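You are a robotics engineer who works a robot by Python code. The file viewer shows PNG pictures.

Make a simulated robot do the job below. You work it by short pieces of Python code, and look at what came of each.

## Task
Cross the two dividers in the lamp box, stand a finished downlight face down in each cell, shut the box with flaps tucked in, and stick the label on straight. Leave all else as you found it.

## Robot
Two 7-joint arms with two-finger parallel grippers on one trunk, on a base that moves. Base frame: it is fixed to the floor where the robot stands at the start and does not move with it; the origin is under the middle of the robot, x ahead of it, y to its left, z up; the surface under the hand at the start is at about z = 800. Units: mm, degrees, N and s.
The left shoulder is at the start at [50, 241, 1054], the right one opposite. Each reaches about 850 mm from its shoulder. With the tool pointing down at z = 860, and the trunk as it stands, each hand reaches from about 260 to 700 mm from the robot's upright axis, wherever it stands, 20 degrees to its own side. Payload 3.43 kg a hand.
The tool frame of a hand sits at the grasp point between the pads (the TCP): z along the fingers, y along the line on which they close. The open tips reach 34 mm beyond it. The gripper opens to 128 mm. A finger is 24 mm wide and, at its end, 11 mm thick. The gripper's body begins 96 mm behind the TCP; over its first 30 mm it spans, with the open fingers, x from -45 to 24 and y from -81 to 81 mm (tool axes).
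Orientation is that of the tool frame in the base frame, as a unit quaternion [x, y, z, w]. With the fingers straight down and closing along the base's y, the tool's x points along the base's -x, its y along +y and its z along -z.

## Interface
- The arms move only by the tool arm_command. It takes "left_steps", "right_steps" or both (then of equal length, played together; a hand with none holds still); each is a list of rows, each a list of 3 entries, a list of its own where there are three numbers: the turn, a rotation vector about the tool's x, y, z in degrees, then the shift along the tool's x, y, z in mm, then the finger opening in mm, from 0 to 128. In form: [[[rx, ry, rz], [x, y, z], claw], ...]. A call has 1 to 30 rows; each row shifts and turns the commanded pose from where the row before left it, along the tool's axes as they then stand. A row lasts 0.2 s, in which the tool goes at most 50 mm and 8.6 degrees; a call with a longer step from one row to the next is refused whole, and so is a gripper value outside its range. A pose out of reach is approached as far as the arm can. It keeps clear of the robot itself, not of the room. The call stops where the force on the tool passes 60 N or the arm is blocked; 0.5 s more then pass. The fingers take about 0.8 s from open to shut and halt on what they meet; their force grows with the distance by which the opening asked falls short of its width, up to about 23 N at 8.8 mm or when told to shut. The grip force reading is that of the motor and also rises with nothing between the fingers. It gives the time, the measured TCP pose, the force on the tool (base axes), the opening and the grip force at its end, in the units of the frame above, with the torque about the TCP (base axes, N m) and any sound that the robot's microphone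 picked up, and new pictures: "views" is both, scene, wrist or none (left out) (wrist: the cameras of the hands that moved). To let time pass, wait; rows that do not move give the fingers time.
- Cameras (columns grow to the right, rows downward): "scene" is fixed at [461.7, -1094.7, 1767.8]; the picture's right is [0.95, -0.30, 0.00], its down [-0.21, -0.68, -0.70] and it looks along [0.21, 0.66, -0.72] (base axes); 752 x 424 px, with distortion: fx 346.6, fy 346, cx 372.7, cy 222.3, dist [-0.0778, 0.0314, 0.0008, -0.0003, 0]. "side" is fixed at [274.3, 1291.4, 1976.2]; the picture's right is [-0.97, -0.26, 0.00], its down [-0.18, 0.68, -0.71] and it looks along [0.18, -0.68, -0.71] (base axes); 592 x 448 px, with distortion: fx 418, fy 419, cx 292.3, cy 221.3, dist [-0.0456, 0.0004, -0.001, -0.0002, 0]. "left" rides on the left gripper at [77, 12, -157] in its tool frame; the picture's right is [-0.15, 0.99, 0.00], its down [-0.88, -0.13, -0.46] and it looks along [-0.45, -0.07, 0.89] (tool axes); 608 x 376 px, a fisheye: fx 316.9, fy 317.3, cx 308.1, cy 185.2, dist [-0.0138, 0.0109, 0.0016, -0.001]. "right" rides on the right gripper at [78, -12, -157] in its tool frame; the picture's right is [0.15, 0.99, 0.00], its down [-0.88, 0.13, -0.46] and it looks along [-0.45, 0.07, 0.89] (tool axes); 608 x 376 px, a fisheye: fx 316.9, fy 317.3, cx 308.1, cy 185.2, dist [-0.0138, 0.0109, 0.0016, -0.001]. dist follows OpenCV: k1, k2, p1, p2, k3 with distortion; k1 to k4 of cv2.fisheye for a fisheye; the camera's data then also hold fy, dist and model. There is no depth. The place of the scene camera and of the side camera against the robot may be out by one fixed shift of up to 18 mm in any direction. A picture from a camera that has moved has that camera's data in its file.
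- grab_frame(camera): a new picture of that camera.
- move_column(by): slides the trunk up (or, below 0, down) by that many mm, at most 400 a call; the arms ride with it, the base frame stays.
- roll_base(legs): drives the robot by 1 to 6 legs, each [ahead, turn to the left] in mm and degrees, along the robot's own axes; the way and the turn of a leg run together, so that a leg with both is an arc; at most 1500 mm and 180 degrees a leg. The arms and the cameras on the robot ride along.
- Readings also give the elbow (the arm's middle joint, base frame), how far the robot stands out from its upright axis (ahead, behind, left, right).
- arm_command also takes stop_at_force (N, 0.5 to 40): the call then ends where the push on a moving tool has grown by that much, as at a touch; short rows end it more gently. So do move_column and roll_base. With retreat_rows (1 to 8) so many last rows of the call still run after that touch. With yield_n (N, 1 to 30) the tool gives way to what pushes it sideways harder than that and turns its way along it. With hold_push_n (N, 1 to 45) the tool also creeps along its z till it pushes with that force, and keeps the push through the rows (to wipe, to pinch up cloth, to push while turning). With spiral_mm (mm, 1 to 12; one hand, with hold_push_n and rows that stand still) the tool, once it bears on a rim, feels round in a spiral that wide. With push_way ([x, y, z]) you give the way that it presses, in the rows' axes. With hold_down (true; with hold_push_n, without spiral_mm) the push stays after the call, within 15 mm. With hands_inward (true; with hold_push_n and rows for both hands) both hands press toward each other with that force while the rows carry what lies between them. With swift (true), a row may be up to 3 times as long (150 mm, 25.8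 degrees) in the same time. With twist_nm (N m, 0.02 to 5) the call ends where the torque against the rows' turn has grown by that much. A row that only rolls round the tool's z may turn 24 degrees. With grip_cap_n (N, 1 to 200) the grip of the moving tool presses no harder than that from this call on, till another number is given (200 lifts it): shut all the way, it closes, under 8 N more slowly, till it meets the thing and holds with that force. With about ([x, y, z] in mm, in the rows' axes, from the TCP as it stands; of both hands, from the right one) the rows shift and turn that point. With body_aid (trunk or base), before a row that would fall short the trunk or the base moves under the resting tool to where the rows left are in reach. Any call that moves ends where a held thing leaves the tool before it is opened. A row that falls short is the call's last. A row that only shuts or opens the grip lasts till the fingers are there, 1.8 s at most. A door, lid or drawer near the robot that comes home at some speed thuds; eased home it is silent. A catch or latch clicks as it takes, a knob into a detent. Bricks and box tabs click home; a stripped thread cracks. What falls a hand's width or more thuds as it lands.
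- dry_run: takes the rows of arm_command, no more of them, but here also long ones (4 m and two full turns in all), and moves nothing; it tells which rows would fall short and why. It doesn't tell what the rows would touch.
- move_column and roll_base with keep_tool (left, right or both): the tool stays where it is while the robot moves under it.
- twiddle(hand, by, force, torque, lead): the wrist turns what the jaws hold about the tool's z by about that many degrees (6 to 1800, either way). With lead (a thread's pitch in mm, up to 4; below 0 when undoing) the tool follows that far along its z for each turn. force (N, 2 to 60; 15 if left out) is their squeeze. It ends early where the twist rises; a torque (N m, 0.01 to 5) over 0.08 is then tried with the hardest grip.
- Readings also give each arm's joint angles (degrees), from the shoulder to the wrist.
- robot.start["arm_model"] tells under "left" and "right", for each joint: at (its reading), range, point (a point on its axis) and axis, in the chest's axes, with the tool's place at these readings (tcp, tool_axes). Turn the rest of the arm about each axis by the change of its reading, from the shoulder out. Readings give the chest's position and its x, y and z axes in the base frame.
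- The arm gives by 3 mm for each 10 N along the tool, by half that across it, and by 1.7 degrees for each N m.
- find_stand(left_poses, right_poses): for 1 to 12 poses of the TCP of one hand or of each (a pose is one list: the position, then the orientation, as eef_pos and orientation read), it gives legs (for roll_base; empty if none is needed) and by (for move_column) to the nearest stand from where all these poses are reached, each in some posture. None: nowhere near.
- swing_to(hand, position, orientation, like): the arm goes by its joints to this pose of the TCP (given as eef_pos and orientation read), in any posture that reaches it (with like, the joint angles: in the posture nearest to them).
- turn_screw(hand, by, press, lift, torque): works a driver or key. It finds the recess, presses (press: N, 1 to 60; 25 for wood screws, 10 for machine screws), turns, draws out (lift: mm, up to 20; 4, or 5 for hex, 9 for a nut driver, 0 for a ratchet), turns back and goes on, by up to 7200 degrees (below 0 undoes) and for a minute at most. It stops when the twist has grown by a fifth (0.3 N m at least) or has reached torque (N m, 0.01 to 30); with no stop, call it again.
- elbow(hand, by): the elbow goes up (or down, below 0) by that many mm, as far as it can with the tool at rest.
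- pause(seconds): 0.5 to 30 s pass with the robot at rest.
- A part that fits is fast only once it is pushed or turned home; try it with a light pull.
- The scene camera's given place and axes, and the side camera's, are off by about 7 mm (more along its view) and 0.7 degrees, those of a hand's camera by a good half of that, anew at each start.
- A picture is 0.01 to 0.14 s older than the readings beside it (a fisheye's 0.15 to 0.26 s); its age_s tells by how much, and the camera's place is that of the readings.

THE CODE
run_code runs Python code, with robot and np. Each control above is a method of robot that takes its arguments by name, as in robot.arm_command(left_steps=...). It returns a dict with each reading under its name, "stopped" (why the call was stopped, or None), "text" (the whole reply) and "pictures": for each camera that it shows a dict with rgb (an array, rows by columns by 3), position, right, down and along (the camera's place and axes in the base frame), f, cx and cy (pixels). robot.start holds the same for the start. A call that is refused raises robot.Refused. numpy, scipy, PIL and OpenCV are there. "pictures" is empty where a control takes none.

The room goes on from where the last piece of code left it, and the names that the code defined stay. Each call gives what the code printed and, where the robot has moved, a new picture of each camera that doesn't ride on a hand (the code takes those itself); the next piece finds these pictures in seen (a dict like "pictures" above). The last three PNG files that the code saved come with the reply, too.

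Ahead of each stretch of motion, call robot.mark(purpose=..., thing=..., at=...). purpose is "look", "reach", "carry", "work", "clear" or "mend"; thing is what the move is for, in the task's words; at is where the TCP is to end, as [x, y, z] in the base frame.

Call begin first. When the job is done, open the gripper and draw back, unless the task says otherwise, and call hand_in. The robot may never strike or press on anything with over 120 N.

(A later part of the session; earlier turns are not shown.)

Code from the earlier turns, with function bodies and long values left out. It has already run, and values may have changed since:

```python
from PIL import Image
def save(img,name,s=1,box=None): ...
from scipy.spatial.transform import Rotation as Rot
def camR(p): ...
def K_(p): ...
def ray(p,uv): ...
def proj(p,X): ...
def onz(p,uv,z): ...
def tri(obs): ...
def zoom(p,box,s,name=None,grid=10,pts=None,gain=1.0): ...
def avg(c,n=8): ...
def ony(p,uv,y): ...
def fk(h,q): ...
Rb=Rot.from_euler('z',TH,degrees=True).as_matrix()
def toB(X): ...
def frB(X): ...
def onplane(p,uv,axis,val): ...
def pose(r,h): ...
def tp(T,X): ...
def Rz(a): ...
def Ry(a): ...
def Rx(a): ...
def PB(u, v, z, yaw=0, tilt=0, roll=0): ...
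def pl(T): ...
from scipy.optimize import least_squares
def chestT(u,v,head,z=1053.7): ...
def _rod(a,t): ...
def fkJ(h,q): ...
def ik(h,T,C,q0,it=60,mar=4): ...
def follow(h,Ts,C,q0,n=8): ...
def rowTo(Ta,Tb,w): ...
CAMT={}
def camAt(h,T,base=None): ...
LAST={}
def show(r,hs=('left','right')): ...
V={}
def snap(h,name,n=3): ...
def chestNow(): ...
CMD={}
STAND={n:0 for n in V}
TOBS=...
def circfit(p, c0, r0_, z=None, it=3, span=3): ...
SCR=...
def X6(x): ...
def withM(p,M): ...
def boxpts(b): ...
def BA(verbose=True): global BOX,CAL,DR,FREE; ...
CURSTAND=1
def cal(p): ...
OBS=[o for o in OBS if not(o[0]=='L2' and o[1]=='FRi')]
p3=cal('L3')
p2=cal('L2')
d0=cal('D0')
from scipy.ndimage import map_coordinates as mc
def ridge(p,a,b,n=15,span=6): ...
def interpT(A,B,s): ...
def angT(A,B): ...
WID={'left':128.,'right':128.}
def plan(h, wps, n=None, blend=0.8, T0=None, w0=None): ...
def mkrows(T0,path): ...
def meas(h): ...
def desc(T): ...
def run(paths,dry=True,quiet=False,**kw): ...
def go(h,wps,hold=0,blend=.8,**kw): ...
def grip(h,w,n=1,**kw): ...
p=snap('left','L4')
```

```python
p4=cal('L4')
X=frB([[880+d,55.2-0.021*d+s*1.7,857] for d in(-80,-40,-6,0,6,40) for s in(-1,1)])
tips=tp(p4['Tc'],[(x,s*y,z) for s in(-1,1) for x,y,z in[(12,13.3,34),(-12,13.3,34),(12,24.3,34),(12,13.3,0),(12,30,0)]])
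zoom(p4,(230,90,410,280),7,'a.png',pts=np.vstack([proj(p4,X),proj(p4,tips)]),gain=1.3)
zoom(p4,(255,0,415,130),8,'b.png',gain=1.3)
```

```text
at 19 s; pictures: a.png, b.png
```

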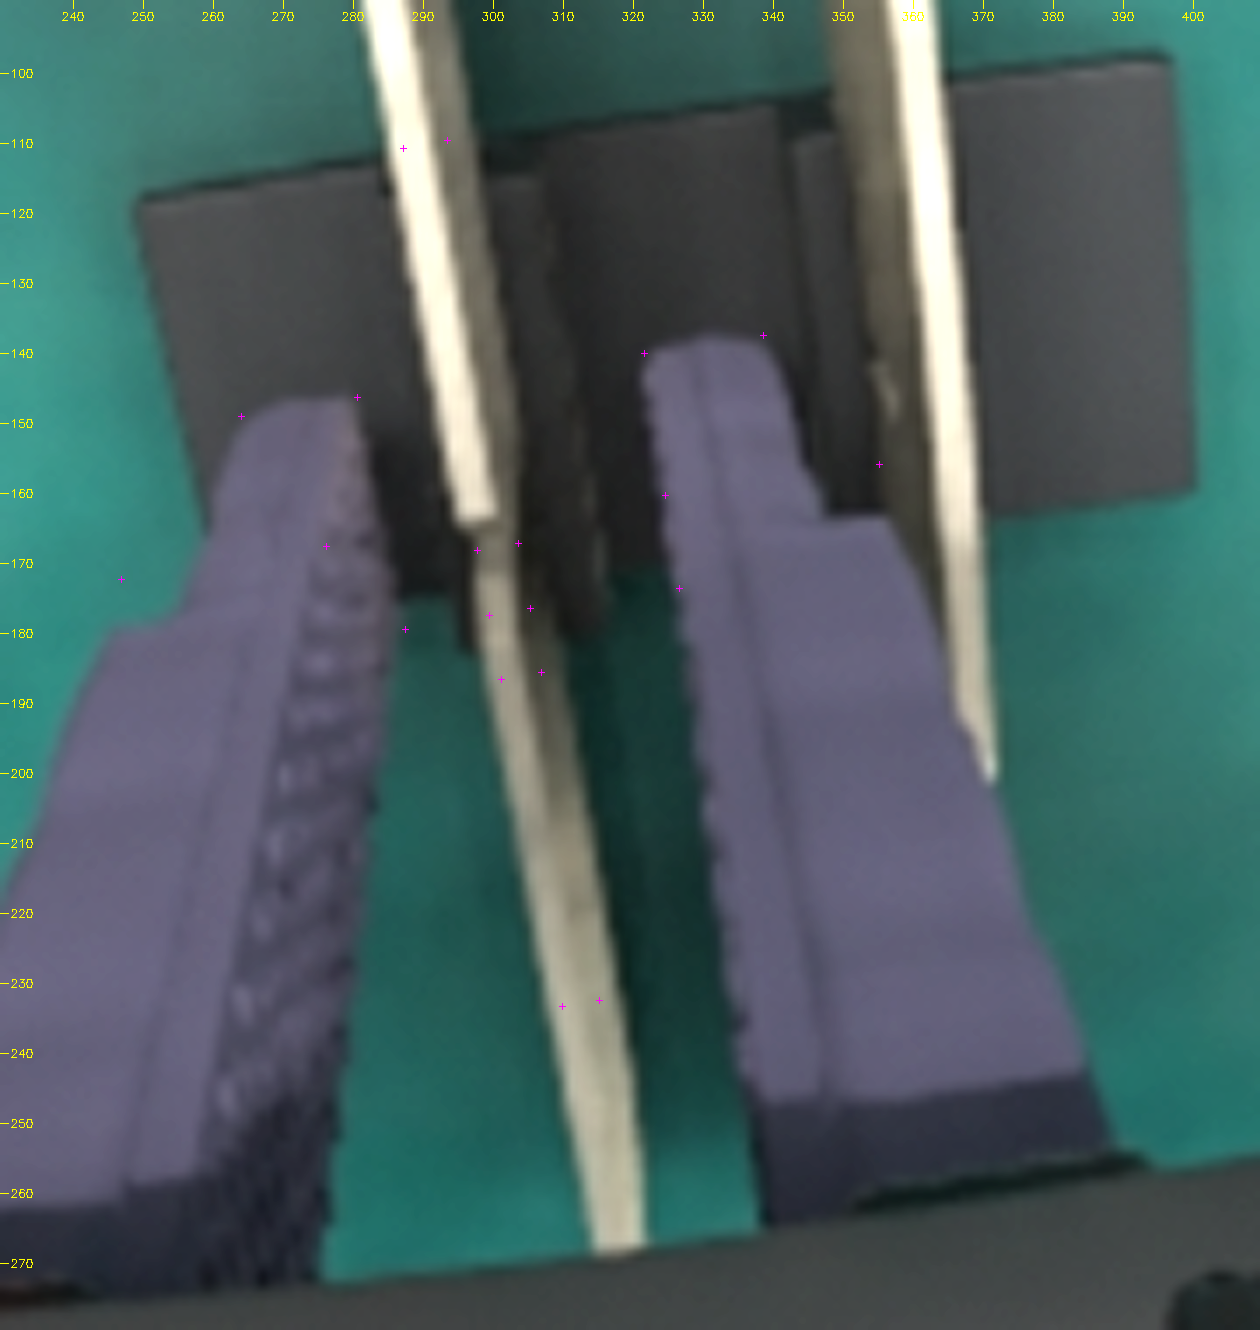

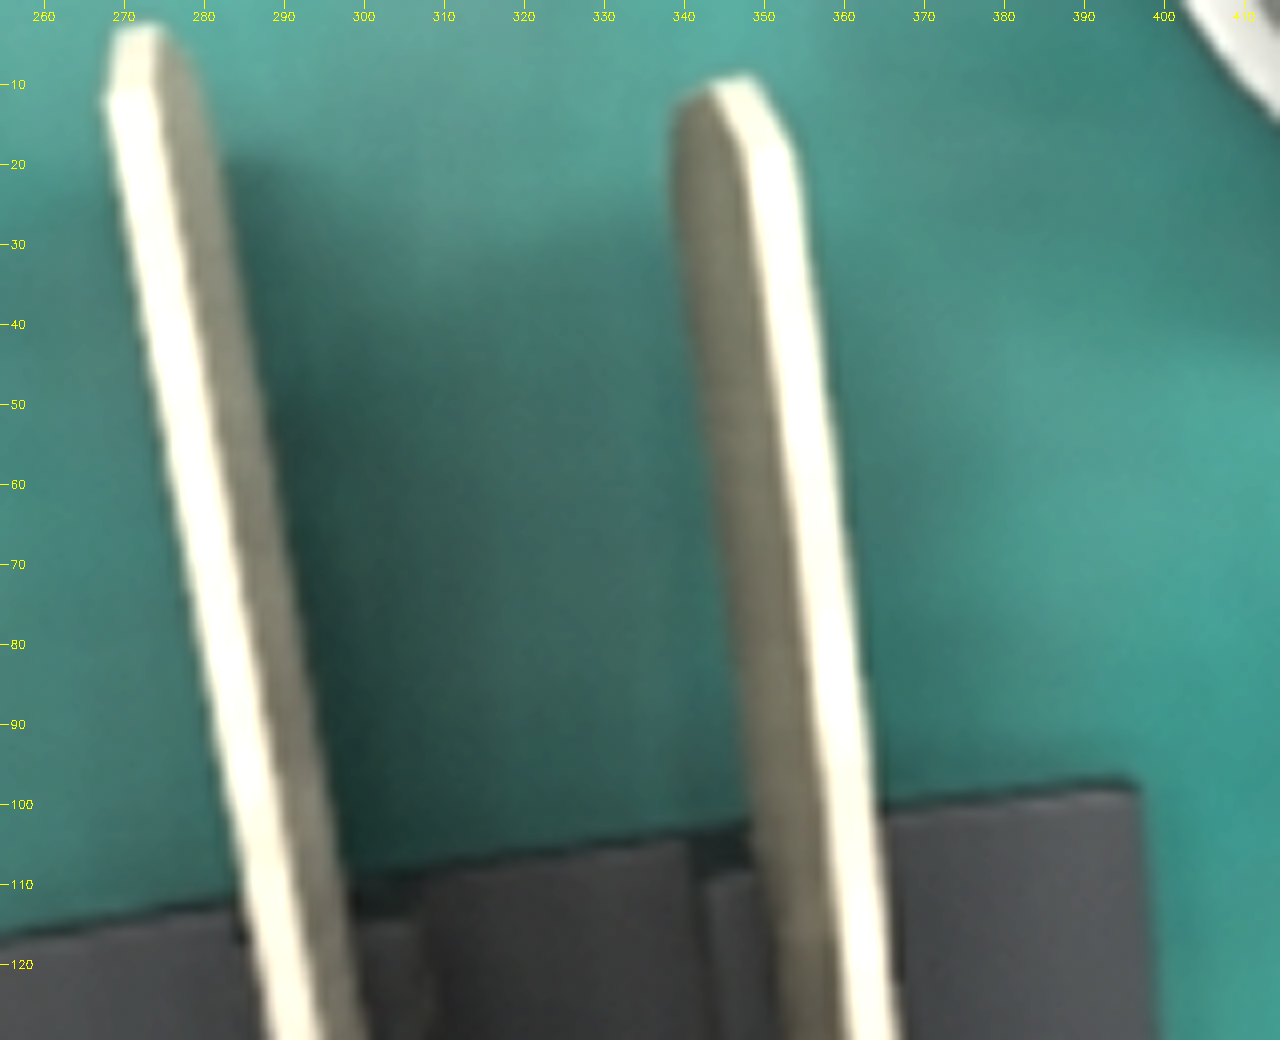

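```python
for n,o in(('L4',[('rk1',248.6,118.6),('rk2',397,98.2),('rk3',400.6,159.6)]),):
    for k,u,v in o: OBS.append((n,k,u,v))
T=PB(880,53.9,865,-1.2)
run({'left':[(T,14),(T,0),(T,0),(T,0)]},dry=False)
p=snap('left','L5')
robot.mark(purpose='carry',thing='divider with the slot up',at=pl(PB(616,-341,866))[:3])
r=go('left',[(PB(880,53.9,895,-1.2),0,12),(PB(880,53.9,945,-1.2),0,25)],stop_at_force=None) if False else go('left',[(PB(880,53.9,895,-1.2),0,12),(PB(880,53.9,945,-1.2),0,25)])
p=snap('left','L6');save(np.vstack([V['L5']['rgb'],p['rgb']]),'a.png',2)
```

```text
t 20.2 stopped None
left uvz [879.6  54.2 864.8] x [-1.0, 0.017, 0.0] z [-0.0, -0.002, -1.0] F [ 0.6 -0.6  0.5] w 2.2 g 23.4 q [100.0, 45.0, -116.0, 63.0, -74.0, 77.0, -143.0]
  cmd uvz [880.   53.9 865. ] x [-1.0, 0.021, 0.0] z [0.0, 0.0, -1.0] 
  cam uvz [879.8  55.2 865.2] x [-1.0, 0.017, -0.001] z [0.001, -0.001, -1.0]
["left joints allow a turn about the tool's z of: [30.0, -320.0]", 'stops so far: 1']
t 22.1 stopped None
left uvz [879.8  53.7 944. ] x [-1.0, 0.017, 0.0] z [-0.0, -0.002, -1.0] F [-0.1  0.3 -0.2] w 2.2 g 22.9 q [108.0, 45.0, -114.0, 63.0, -74.0, 86.0, -143.0]
  cmd uvz [880.   53.9 945. ] x [-1.0, 0.021, 0.0] z [0.0, 0.0, -1.0] 
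  cam uvz [879.1  53.6 943.8] x [-1.0, 0.019, 0.002] z [-0.002, 0.0, -1.0]
["left joints allow a turn about the tool's z of: [30.0, -320.0]", 'stops so far: 1']
at 22 s; pictures: scene, side, a.png
```

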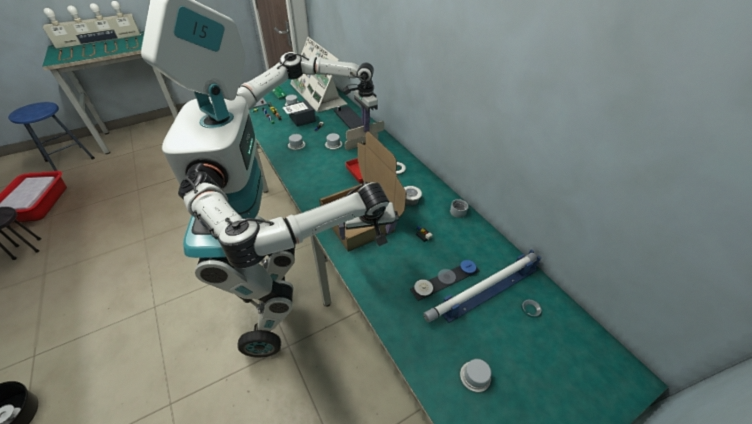

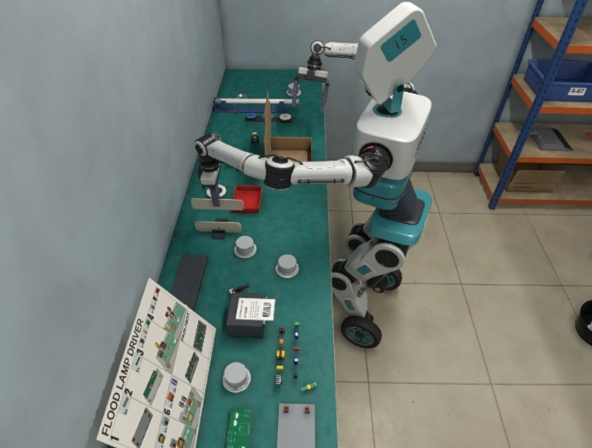

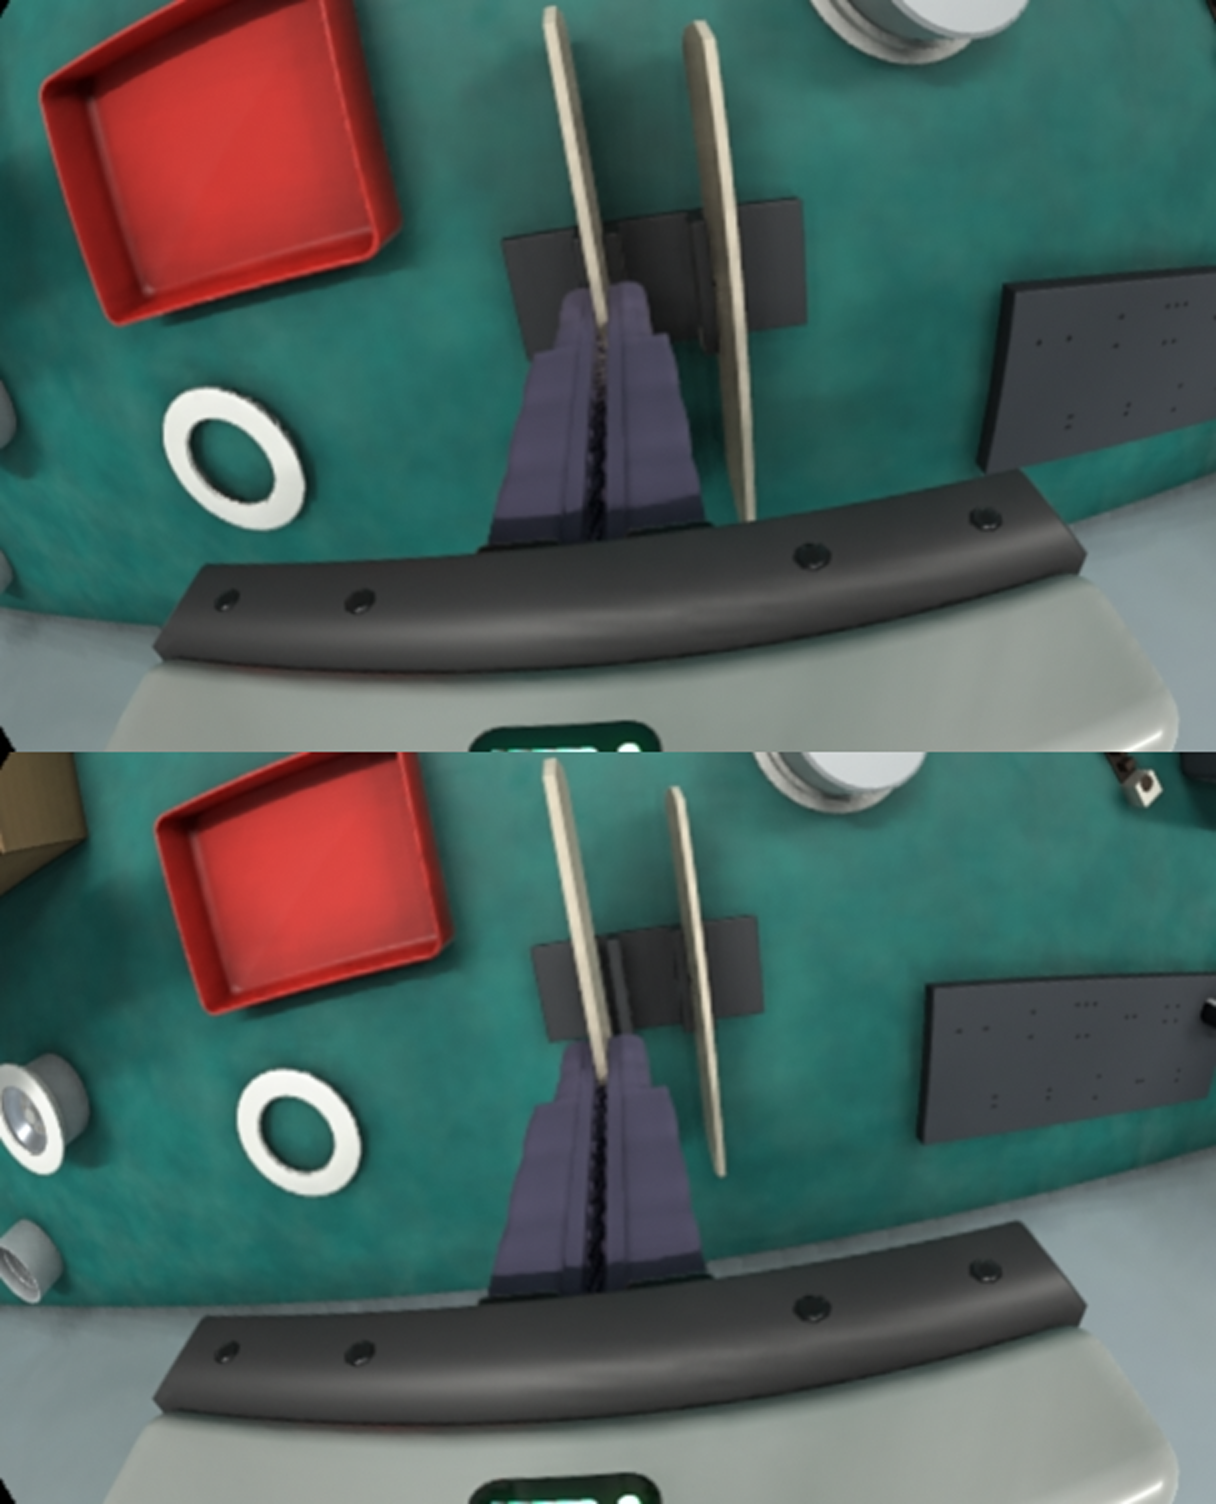

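```python
r=go('left',[(PB(720,30,960,30),0),(PB(612,-110,958,80),0),(PB(608,-260,955,89.7),0),(PB(616,-341.3,945,89.7),0,28)])
p=snap('left','L7');pr=snap('right','R3');save(np.vstack([p['rgb'],pr['rgb']]),'a.png',2)
```

```text
t 26.6 stopped None
left uvz [ 616.1 -342.1  945.1] x [-0.006, -1.0, 0.0] z [0.0, 0.0, -1.0] F [-0.2 -0.1 -0.1] w 2.2 g 23.0 q [109.0, -7.0, -110.0, 64.0, -63.0, 79.0, -2.0]
  cmd uvz [ 616.  -341.3  945. ] x [-0.005, -1.0, 0.0] z [0.0, 0.0, -1.0] 
  cam uvz [ 616.  -340.4  945. ] x [-0.005, -1.0, -0.005] z [-0.001, 0.005, -1.0]
["left joints allow a turn about the tool's z of: [170.0, -170.0]", 'stops so far: 1']
at 27 s; pictures: scene, side, a.png
```

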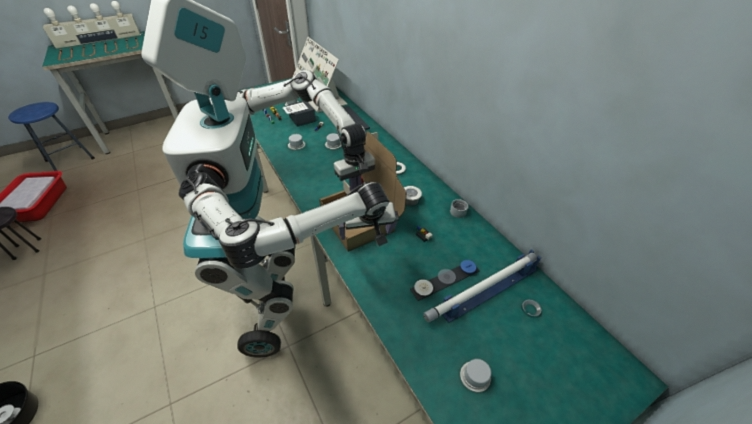

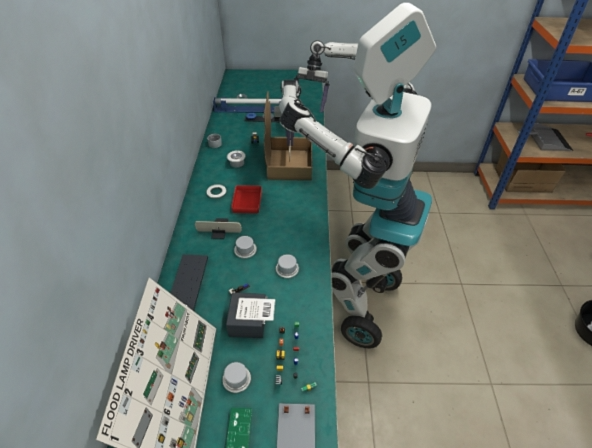

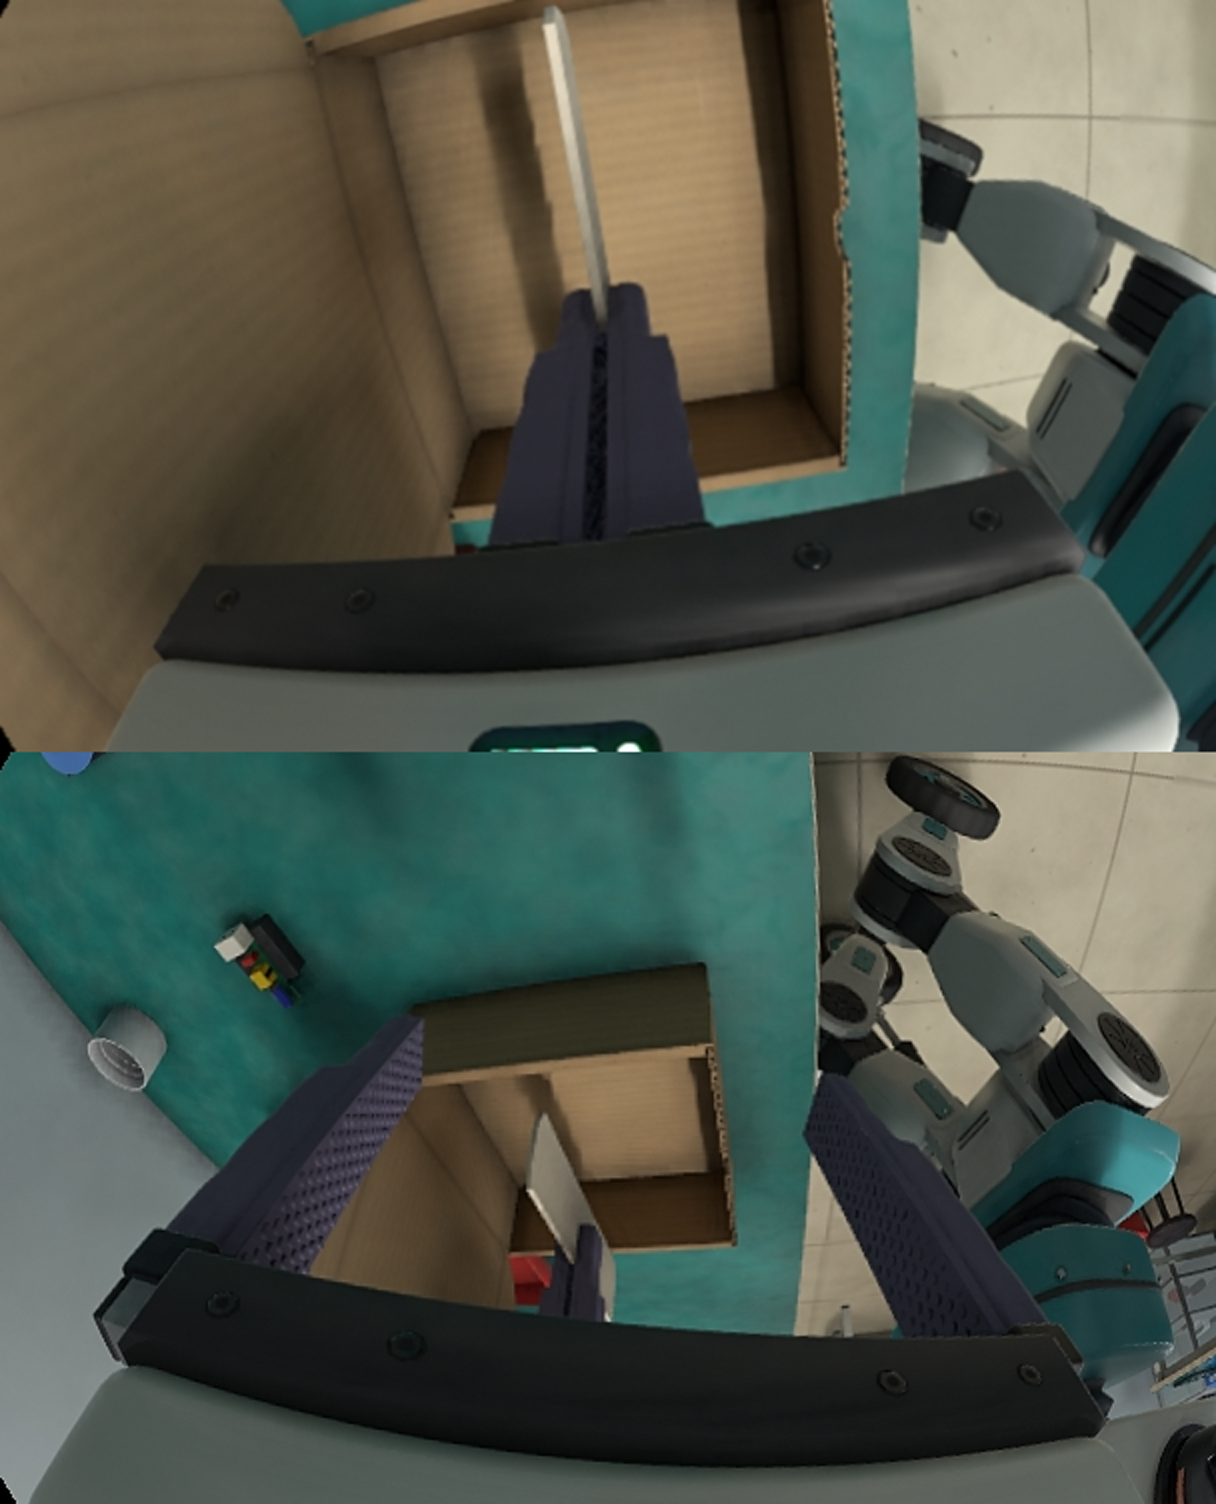

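```python
def fuse(Ts):
    X=np.eye(4);X[:3,3]=np.mean([A[:3,3] for A in Ts],0);X[:3,:3]=Rot.from_matrix([A[:3,:3] for A in Ts]).mean().as_matrix();return X
_snap=snap
def snap(h,name,n=3,free=True):
    p=_snap(h,name,n)
    if h in CAMT:
        p['Tcam']=p['Tc'];p['Tc']=fuse([p['Tc'],p['T']]+([CMD[h]] if free and np.linalg.norm(CMD[h][:3,3]-p['Tc'][:3,3])<3 else []));STAND[name]=CURSTAND
    return p
p=snap('left','L7');p7=cal(p)
bp=boxpts(BOX)
uv=proj(p7,list(bp.values()))
zoom(p7,(130,0,440,275),4,'a.png',pts=uv,gain=1.5)
print({k:u for k,u in zip(bp,uv)})
```

```text
{'FLb': array([404.9, 201.6]), 'FLt': array([423.5, 237.4]), 'FLi': array([403. , 197.2]), 'FRb': array([389. , -10.3]), 'FRt': array([412.6, -21.6]), 'FRi': array([387.9,  -2.3]), 'BLb': array([237.4, 225.3]), 'BLt': array([225.5, 264.1]), 'BLi': array([237.5, 220.6]), 'BRb': array([184.5,  25.3]), 'BRt': array([153. ,  25.1]), 'BRi': array([187.8,  32.4])}
at 27 s; pictures: a.png
```

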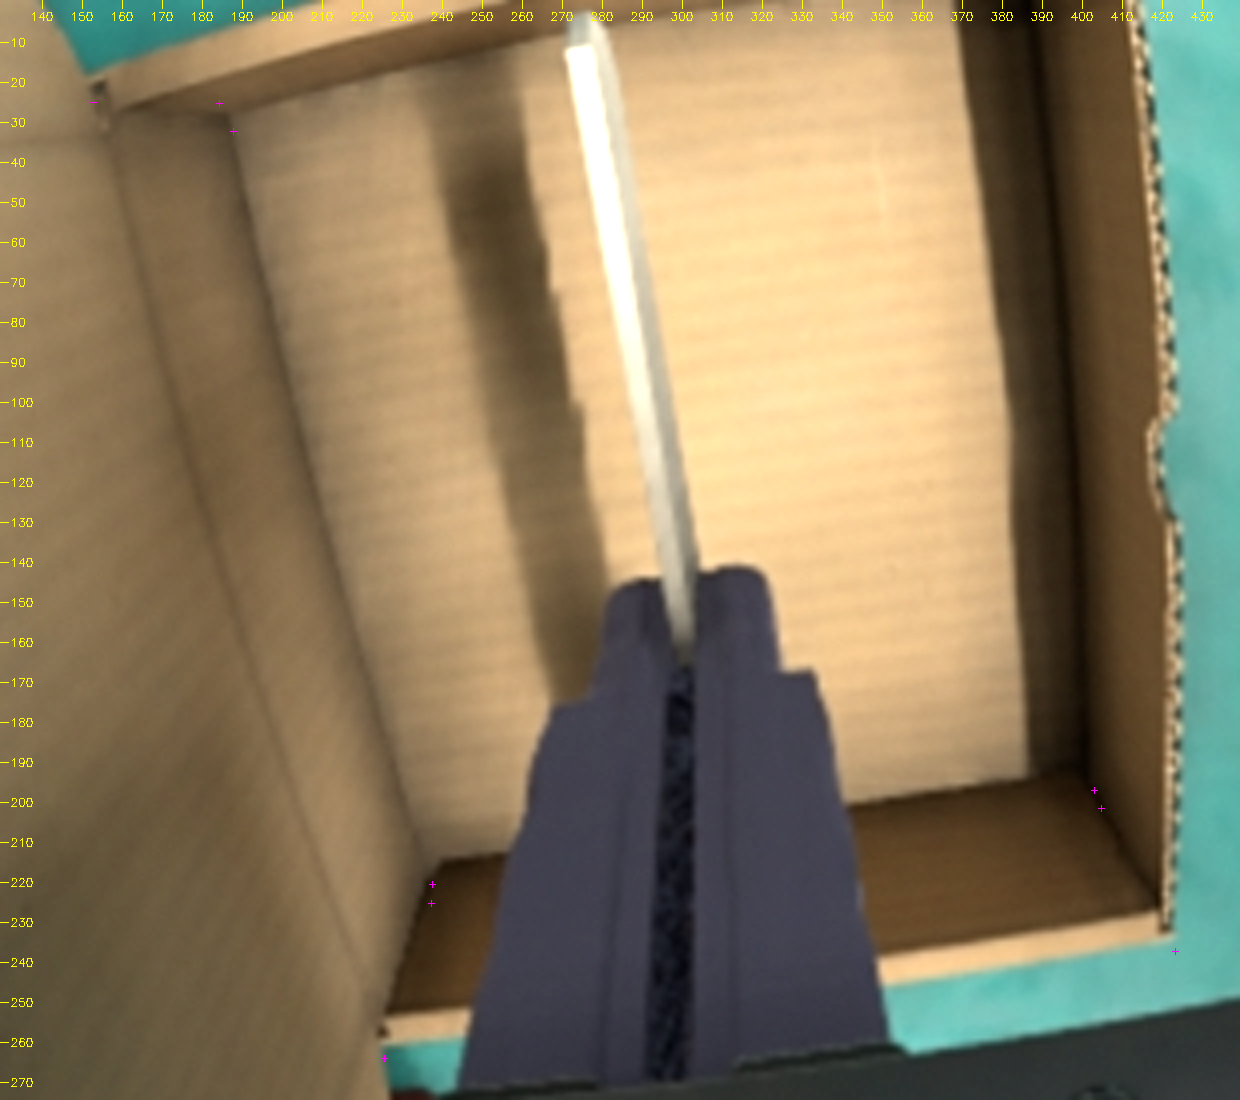

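```python
for k,u,v in[('BRt',150.7,18.8),('BRi',186.8,28),('BLt',224.3,260.5),('FLt',422.7,233.5),('BLi',237,215.5),('FLi',401,192.5)]: OBS.append(('L7',k,u,v))
for n in('L0','R0','L1','R1','L2','R2','L3','L4','L5','L6'):
    p=V[n]
    if 'T' in p and 'Tcam' not in p: p['Tcam']=p['Tc'];p['Tc']=fuse([p['Tc'],p['T']])
BA()
p7=cal('L7')
print(toB(onz(p7,[(150.7,18.8),(224.3,260.5),(422.7,233.5),(157.5,27.5),(226,253),(419.5,227.5),(423,102),(424,131)],BOX[5]+BOX[6])))
print(toB(onz(p7,[(186.8,28),(237,215.5),(401,192.5)],BOX[5]+3)))
def ontool(p,uv,axis,val):
    Ti=np.linalg.inv(p['Tc']);d=ray(p,uv)@Ti[:3,:3].T;o=tp(Ti,p['position'])[0];t=(val-o[axis])/d[:,axis];return o+d*t[:,None]
p3=cal('L3');p4=cal('L4');p5=cal('L5')
print('div1 ends',toB(onz(p3,[(290,38.5),(317,229.3)],845)),'slot',toB(onz(p3,[(304.3,141),(305,146.5)],853)))
print('corner tri',toB(tri([(p3,(290,46.5)),(p4,(271,12))])[0]),toB(tri([(p3,(290,38.7)),(p4,(271.5,3))])[0]))
print(ontool(p7,[(274.5,11),(275,3)],2,9),ontool(p7,[(274.5,11),(275,3)],2,19))
```

```text
cost 64.49944560183047 229
left [1.36, -1.44, -1.05, -0.27, 0.22, 0.76]
right [-1.41, -2.37, 5.83, -0.03, 0.12, 0.25]
scene [-3.05, 1.73, 2.1, -0.53, 0.09, -0.42]
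side [2.43, -2.57, -11.19, -0.48, 0.04, 0.35]
sd [0.45, 0.52, 0.78, 0.13, 0.1, 0.09, 0.47, 0.51, 0.75, 0.13, 0.11, 0.1]
box [ 616.7 -343.8   -0.3  195.9  228.6  798.9   69.8    3.3    9.2] [0.5 0.7 0.1 0.6 0.6 1.  0.6 0.4 0.6]
stand {0: array([ 0.5, -0. , -0.1])} [[  23.2 -104.4   28.9]
 [  23.  -104.2   53. ]]
lampA [769.7 180.3 840.3]
lampB [609.3 265.9 840.7]
lampC [744.4 677.9 841.1]
rk1 [854.4  19.7 799.5]
rk2 [857.1 129.3 799.7]
rk3 [906.8 128.4 800.2]
rk4 [903.5  18.4 803.6]
[('L3', 'rk3', array([-0.6, -1.1])), ('L2', 'rk2', array([1.1, 0. ])), ('L2', 'FLt', array([-0.9,  1.2])), ('R1', 'BRb', array([ 1.3, -1. ])), ('S0', 'BLi', array([ 0.3, -1.4])), ('right', (12, -64, 34), array([ 1.3, -0.3])), ('right', (-12, -64, 34), array([1. , 1.8])), ('right', (-12, 64, 34), array([-0. ,  1.5]))]
[[ 714.7 -460.6  868.7]
 [ 715.2 -231.1  868.7]
 [ 519.5 -230.7  868.7]
 [ 710.5 -451.9  868.7]
 [ 710.4 -240.3  868.7]
 [ 523.1 -238.6  868.7]
 [ 519.3 -357.6  868.7]
 [ 519.4 -333.4  868.7]]
[[ 711.3 -451.2  801.9]
 [ 711.2 -241.1  801.9]
 [ 523.8 -239.9  801.9]]
div1 ends [[784.   57.3 845. ]
 [985.1  51.6 845. ]] slot [[879.2  54.7 853. ]
 [884.7  54.5 853. ]]
corner tri [789.9  58.8 890. ] [784.1  58.6 873.7]
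[[93.6  0.2  9. ]
 [97.7  1.1  9. ]] [[94.5 -0.6 19. ]
 [98.9  0.4 19. ]]
at 27 s; pictures: none, as the robot has not moved
```

```python
r=go('left',[(PB(617.2,-346.3,930,89.7),0,15),(PB(617.2,-346.3,871,89.7),0,16)])
p=snap('left','L8');pr=snap('right','R4');p8=cal(p)
zoom(p8,(100,0,480,290),3,'a.png',gain=1.6,grid=20);zoom(pr,(190,120,385,290),6,'b.png',gain=1.4)
```

```text
t 28.3 stopped None
left uvz [ 616.  -346.3  871.2] x [-0.006, -1.0, -0.004] z [0.002, 0.004, -1.0] F [ 0.3  0.1 -0.1] w 2.2 g 23.0 q [102.0, -9.0, -116.0, 63.0, -66.0, 72.0, -2.0]
  cmd uvz [ 617.2 -346.3  871. ] x [-0.005, -1.0, 0.0] z [0.0, 0.0, -1.0] 
  cam uvz [ 617.6 -346.5  870.8] x [-0.004, -1.0, -0.001] z [0.0, 0.001, -1.0]
["left joints allow a turn about the tool's z of: [170.0, -170.0]", 'stops so far: 1']
at 28 s; pictures: scene, side, a.png, b.png
```

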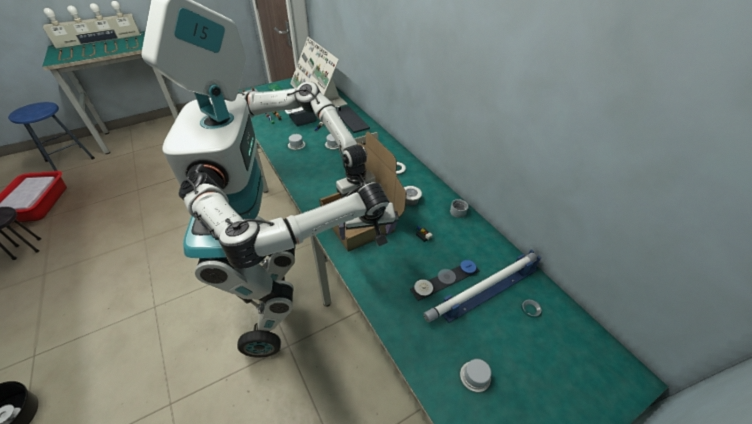

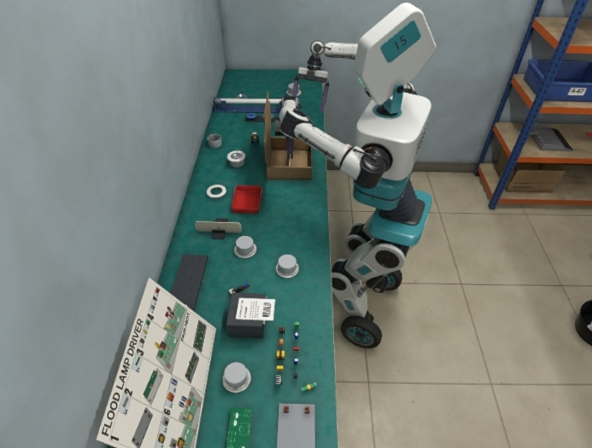

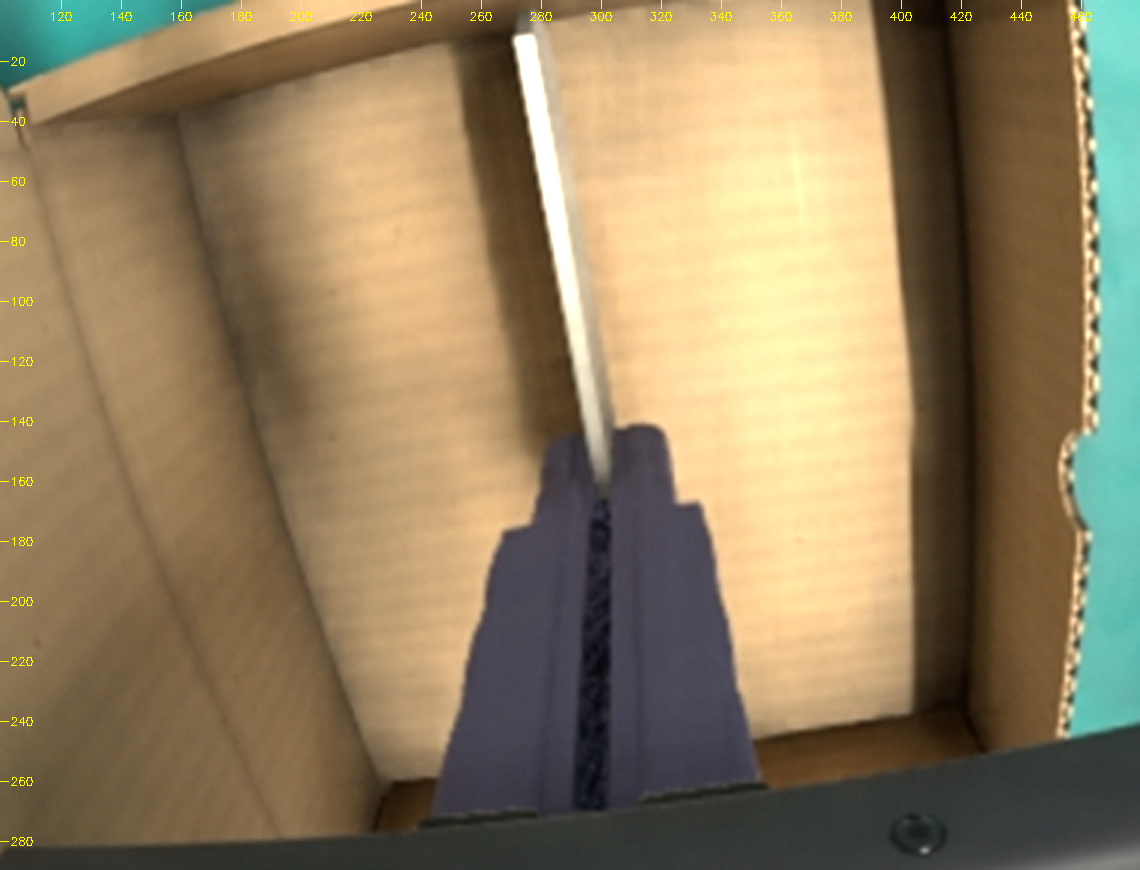

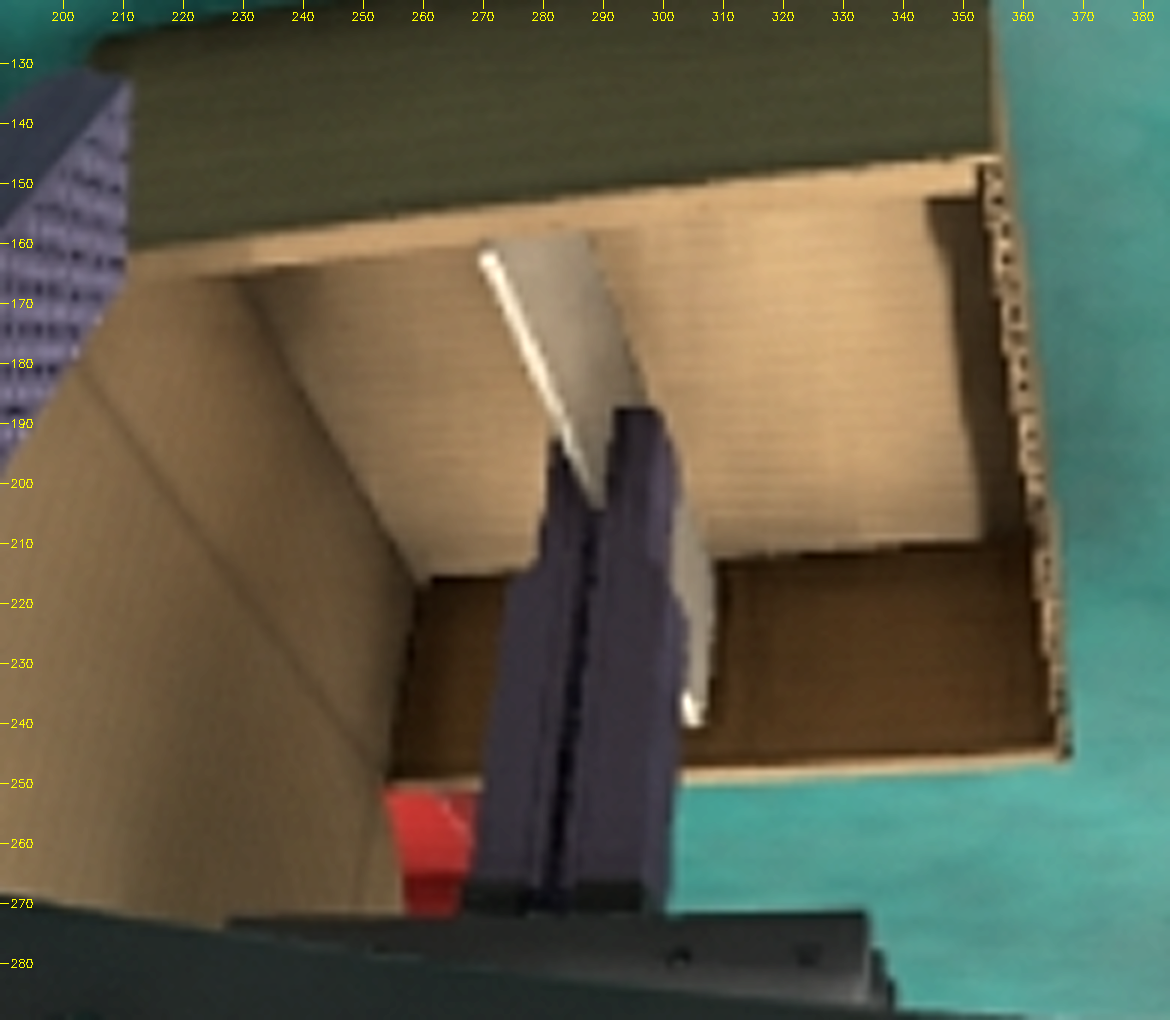

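```python
print(toB(onz(p8,[(464,144.3),(462,177)],868.7)),toB(onz(p8,[(158.5,37.5),(226,260),(422,234)],802.2)))
T0=CMD['left'].copy()
path=[(PB(617.2,-346.3,z,89.7),0) for z in np.arange(869.5,859,-1.0)]
r=run({'left':path},stop_at_force=2.0)
r=robot.pause(seconds=0.5);show(r,('left',));print(r['left_moment'])
```

```text
[[ 521.  -354.9  868.7]
 [ 521.2 -333.5  868.7]] [[ 709.1 -448.2  802.2]
 [ 710.7 -242.6  802.2]
 [ 523.8 -241.5  802.2]]
t 30.7 stopped stopped in row 9 (left hand): the force on the tool changed by as much as was asked; the commanded pose now lies on the row's line, as far along as the tool got
left uvz [ 616.7 -346.9  862.4] x [-0.006, -1.0, -0.004] z [0.002, 0.004, -1.0] F [-0.4 -0.2 -0.7] w 2.2 g 23.0 q [102.0, -9.0, -116.0, 63.0, -66.0, 72.0, -2.0]
  cmd uvz [ 617.5 -345.6  863.4] x [-0.005, -1.0, -0.003] z [0.0, 0.003, -1.0] 
  cam uvz [ 617.5 -345.6  863.4] x [-0.005, -1.0, -0.003] z [0.0, 0.003, -1.0]
["left joints allow a turn about the tool's z of: [170.0, -170.0]", 'stops so far: 1', "stopped in row 9 (left hand): the force on the tool changed by as much as was asked; the commanded pose now lies on the row's line, as far along as the tool got"]
t 31.2 stopped None
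left uvz [ 616.6 -346.9  862.4] x [-0.006, -1.0, -0.004] z [0.002, 0.004, -1.0] F [0.8 0.3 0.7] w 2.2 g 23.8 q [102.0, -9.0, -116.0, 63.0, -66.0, 72.0, -2.0]
[-0.01, -0.03, 0.01]
at 31 s; pictures: scene, side
```

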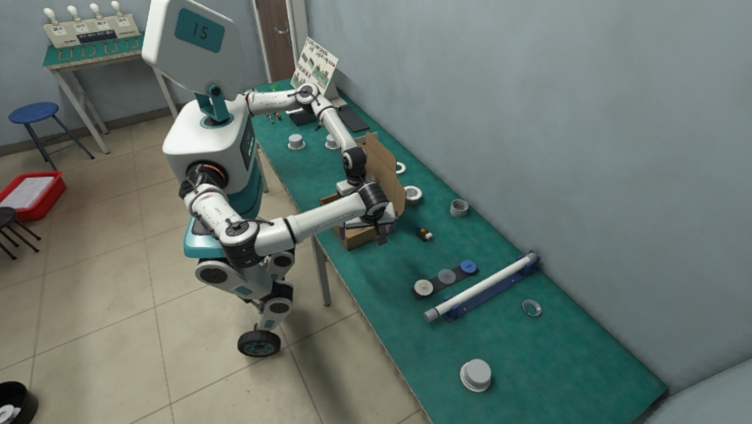

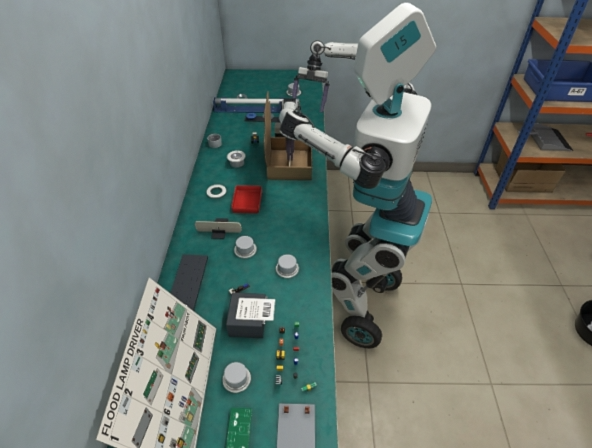

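```python
CMD['left']=PB(617.2,-346.3,862.9,89.7)
def run(paths,dry=True,quiet=False,**kw):
    N=max(len(p) for p in paths.values())
    paths={h:list(p)+[p[-1]]*(N-len(p)) for h,p in paths.items()}
    for i in range(0,N,30):
        a={h+'_steps':mkrows(CMD[h],p[i:i+30]) for h,p in paths.items()}
        if dry:
            d=robot.dry_run(**a)
            if 'every row is in reach' not in d['text']: print('DRY:',d['text']);return None
        r=robot.arm_command(**a,**kw);LAST['r']=r
        for h,p in paths.items():
            T0=CMD[h];CMD[h],WID[h]=p[min(i+30,N)-1]
            if r['stopped']:
                M=fuse([meas(h),pose(r,h)]);CMD[h]=M
                if "row's line" in r['stopped'] and not kw.get('retreat_rows'):
                    seq=[T0]+[x[0] for x in p[i:i+30]];best=None
                    for A,B in zip(seq[:-1],seq[1:]):
                        for s in np.linspace(0,1,21):
                            X=interpT(A,B,s);e=np.linalg.norm(X[:3,3]-M[:3,3])+angT(X,M)
                            if best is None or e<best[0]:best=(e,X)
                    CMD[h]=best[1]
        if r['stopped']:break
    if not quiet:
        show(r,tuple(paths))
        for h in paths: print('  cmd',desc(CMD[h]),'\n  cam',desc(meas(h)),'M',r[h+'_moment'])
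        ex=[l for l in r['text'].split('\n') if not l.startswith(('t:','left_','right_','trunk','robot x','stands','chest','stop','left joints','right joints'))]
        if ex:print(ex)
    return r
robot.mark(purpose='clear',thing='divider with the slot up',at=pl(PB(617,-346,930))[:3])
T=CMD['left']
r=run({'left':[(T,3.5),(T,7),(T,10),(T,10),(T,10)]},dry=False)
p=snap('left','L9');pr=snap('right','R5');p9=cal(p)
zoom(p9,(220,0,380,280),4,'a.png',gain=1.6,grid=20);zoom(pr,(240,140,340,260),8,'b.png',gain=1.4)
```

```text
t 32.5 stopped None
left uvz [ 616.6 -346.9  862.4] x [-0.006, -1.0, -0.001] z [0.002, 0.001, -1.0] F [ 0.2 -0.1  0.3] w 9.3 g 0.1 q [102.0, -9.0, -116.0, 63.0, -66.0, 72.0, -2.0]
  cmd uvz [ 617.2 -346.3  862.9] x [-0.005, -1.0, 0.0] z [0.0, 0.0, -1.0] 
  cam uvz [ 617.4 -345.6  863.4] x [-0.005, -1.0, -0.002] z [0.0, 0.002, -1.0] M [0.0, 0.05, 0.0]
at 33 s; pictures: scene, side, a.png, b.png
```

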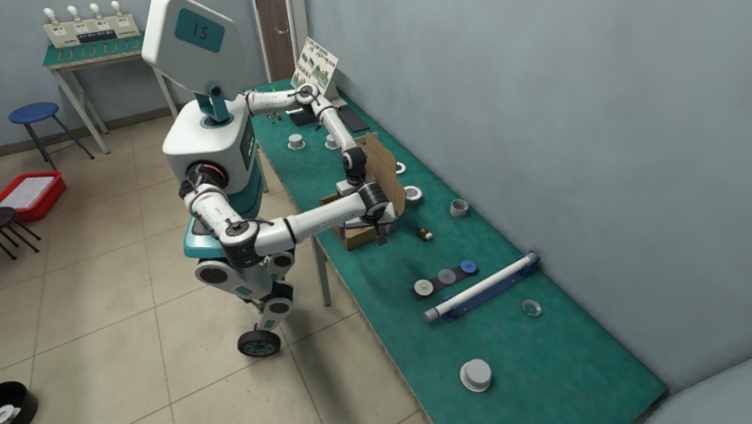

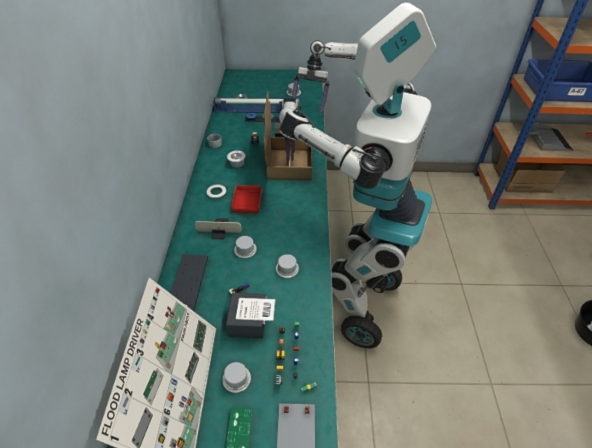

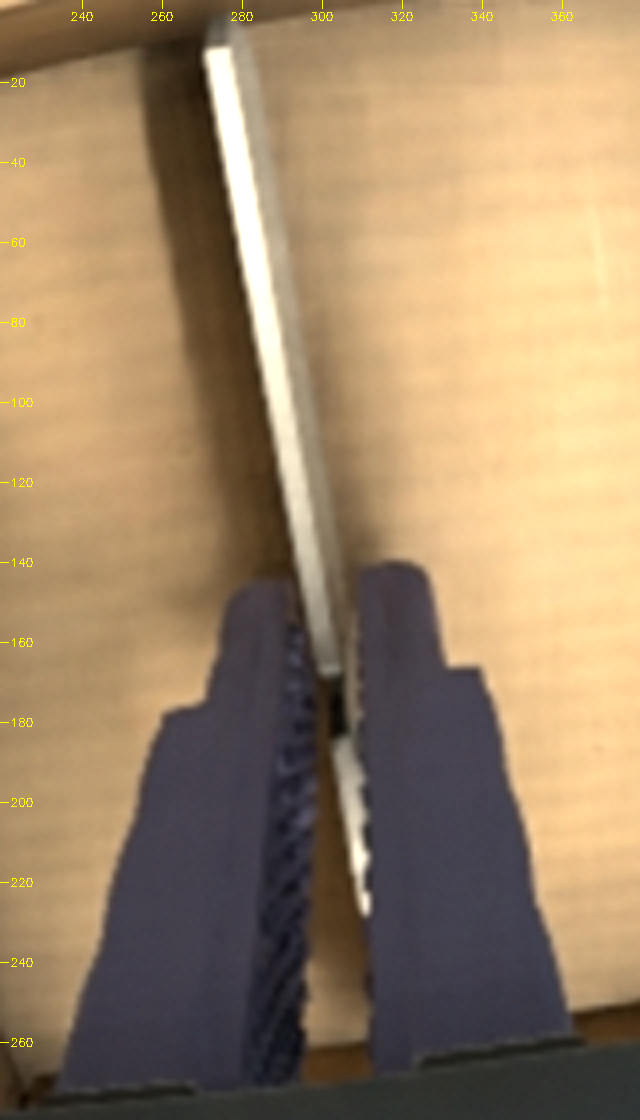

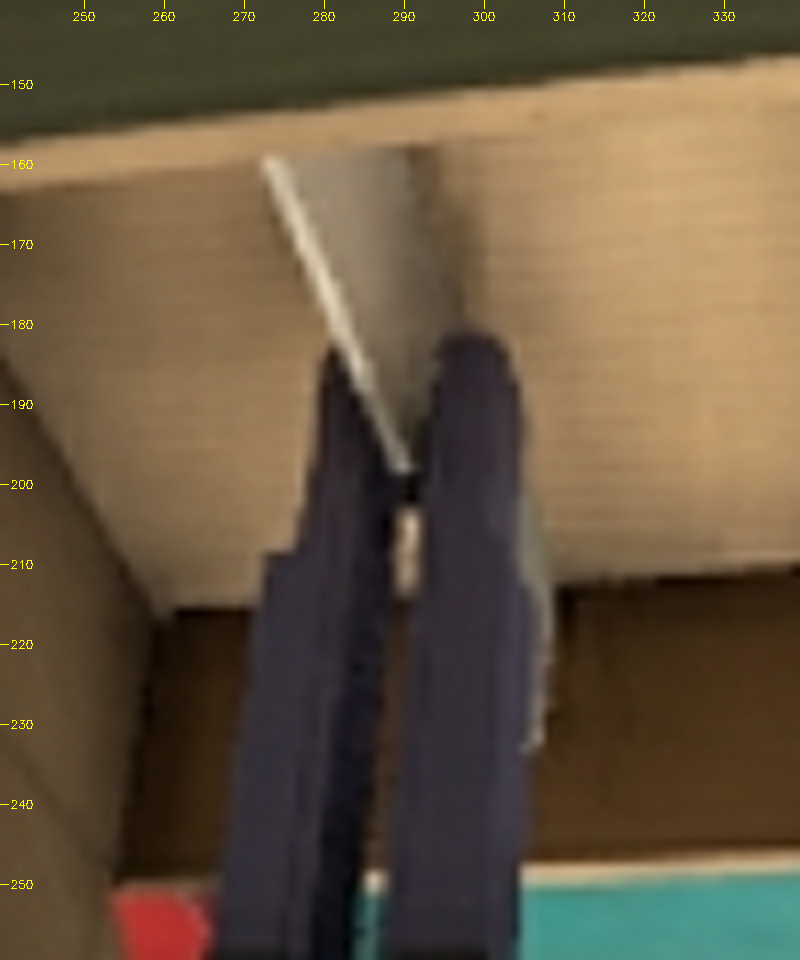

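```python
print('slot mouth tool',ontool(p9,[(301.5,168.3),(305,184.3)],2,9),toB(onz(p9,[(301.5,168.3),(305,184.3),(274,11)],854)))
p3=cal('L3');p4=cal('L4');p5=cal('L5');p6=cal('L6')
ims=[zoom(V['L6'],(325,8,365,48),10),zoom(V['L6'],(340,185,380,225),10),zoom(V['L6'],(335,100,375,140),10,gain=1.6)]
ims2=[zoom(V['L5'],(330,0,370,40),10),zoom(V['L5'],(355,230,395,270),10),zoom(V['L5'],(345,125,385,165),10,gain=1.6)]
Image.fromarray(np.vstack([np.hstack(ims),np.hstack(ims2)])).save('a.png')
for z in(850,854,858):
  for nm,p,a,b in(('L3',p3,(339,58),(353,205)),('L4',p4,(351,25),(368,170)),('L5',p5,(355,25),(374,240)),('L6',p6,(341,30),(360,200))):
    e,w=ridge(p,a,b);A=toB(onz(p,e,z));f=np.polyfit(A[:,0]-880,A[:,1],1);print(z,nm,'v %.1f ang %.2f'%(f[1],np.degrees(f[0])),end=' | ')
  print()
```

```text
slot mouth tool [[ 5.  -0.5  9. ]
 [-5.5 -0.2  9. ]] [[ 617.6 -351.3  854. ]
 [ 617.3 -340.8  854. ]
 [ 616.6 -439.8  854. ]]
850 L3 v 95.3 ang -1.27 | 850 L4 v 94.0 ang -1.25 | 850 L5 v 94.5 ang -1.24 | 850 L6 v 93.9 ang -1.32 | 
854 L3 v 94.9 ang -1.27 | 854 L4 v 93.5 ang -1.25 | 854 L5 v 93.9 ang -1.24 | 854 L6 v 93.4 ang -1.32 | 
858 L3 v 94.6 ang -1.27 | 858 L4 v 92.9 ang -1.25 | 858 L5 v 93.3 ang -1.24 | 858 L6 v 93.0 ang -1.32 |
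at 33 s; pictures: a.png
```

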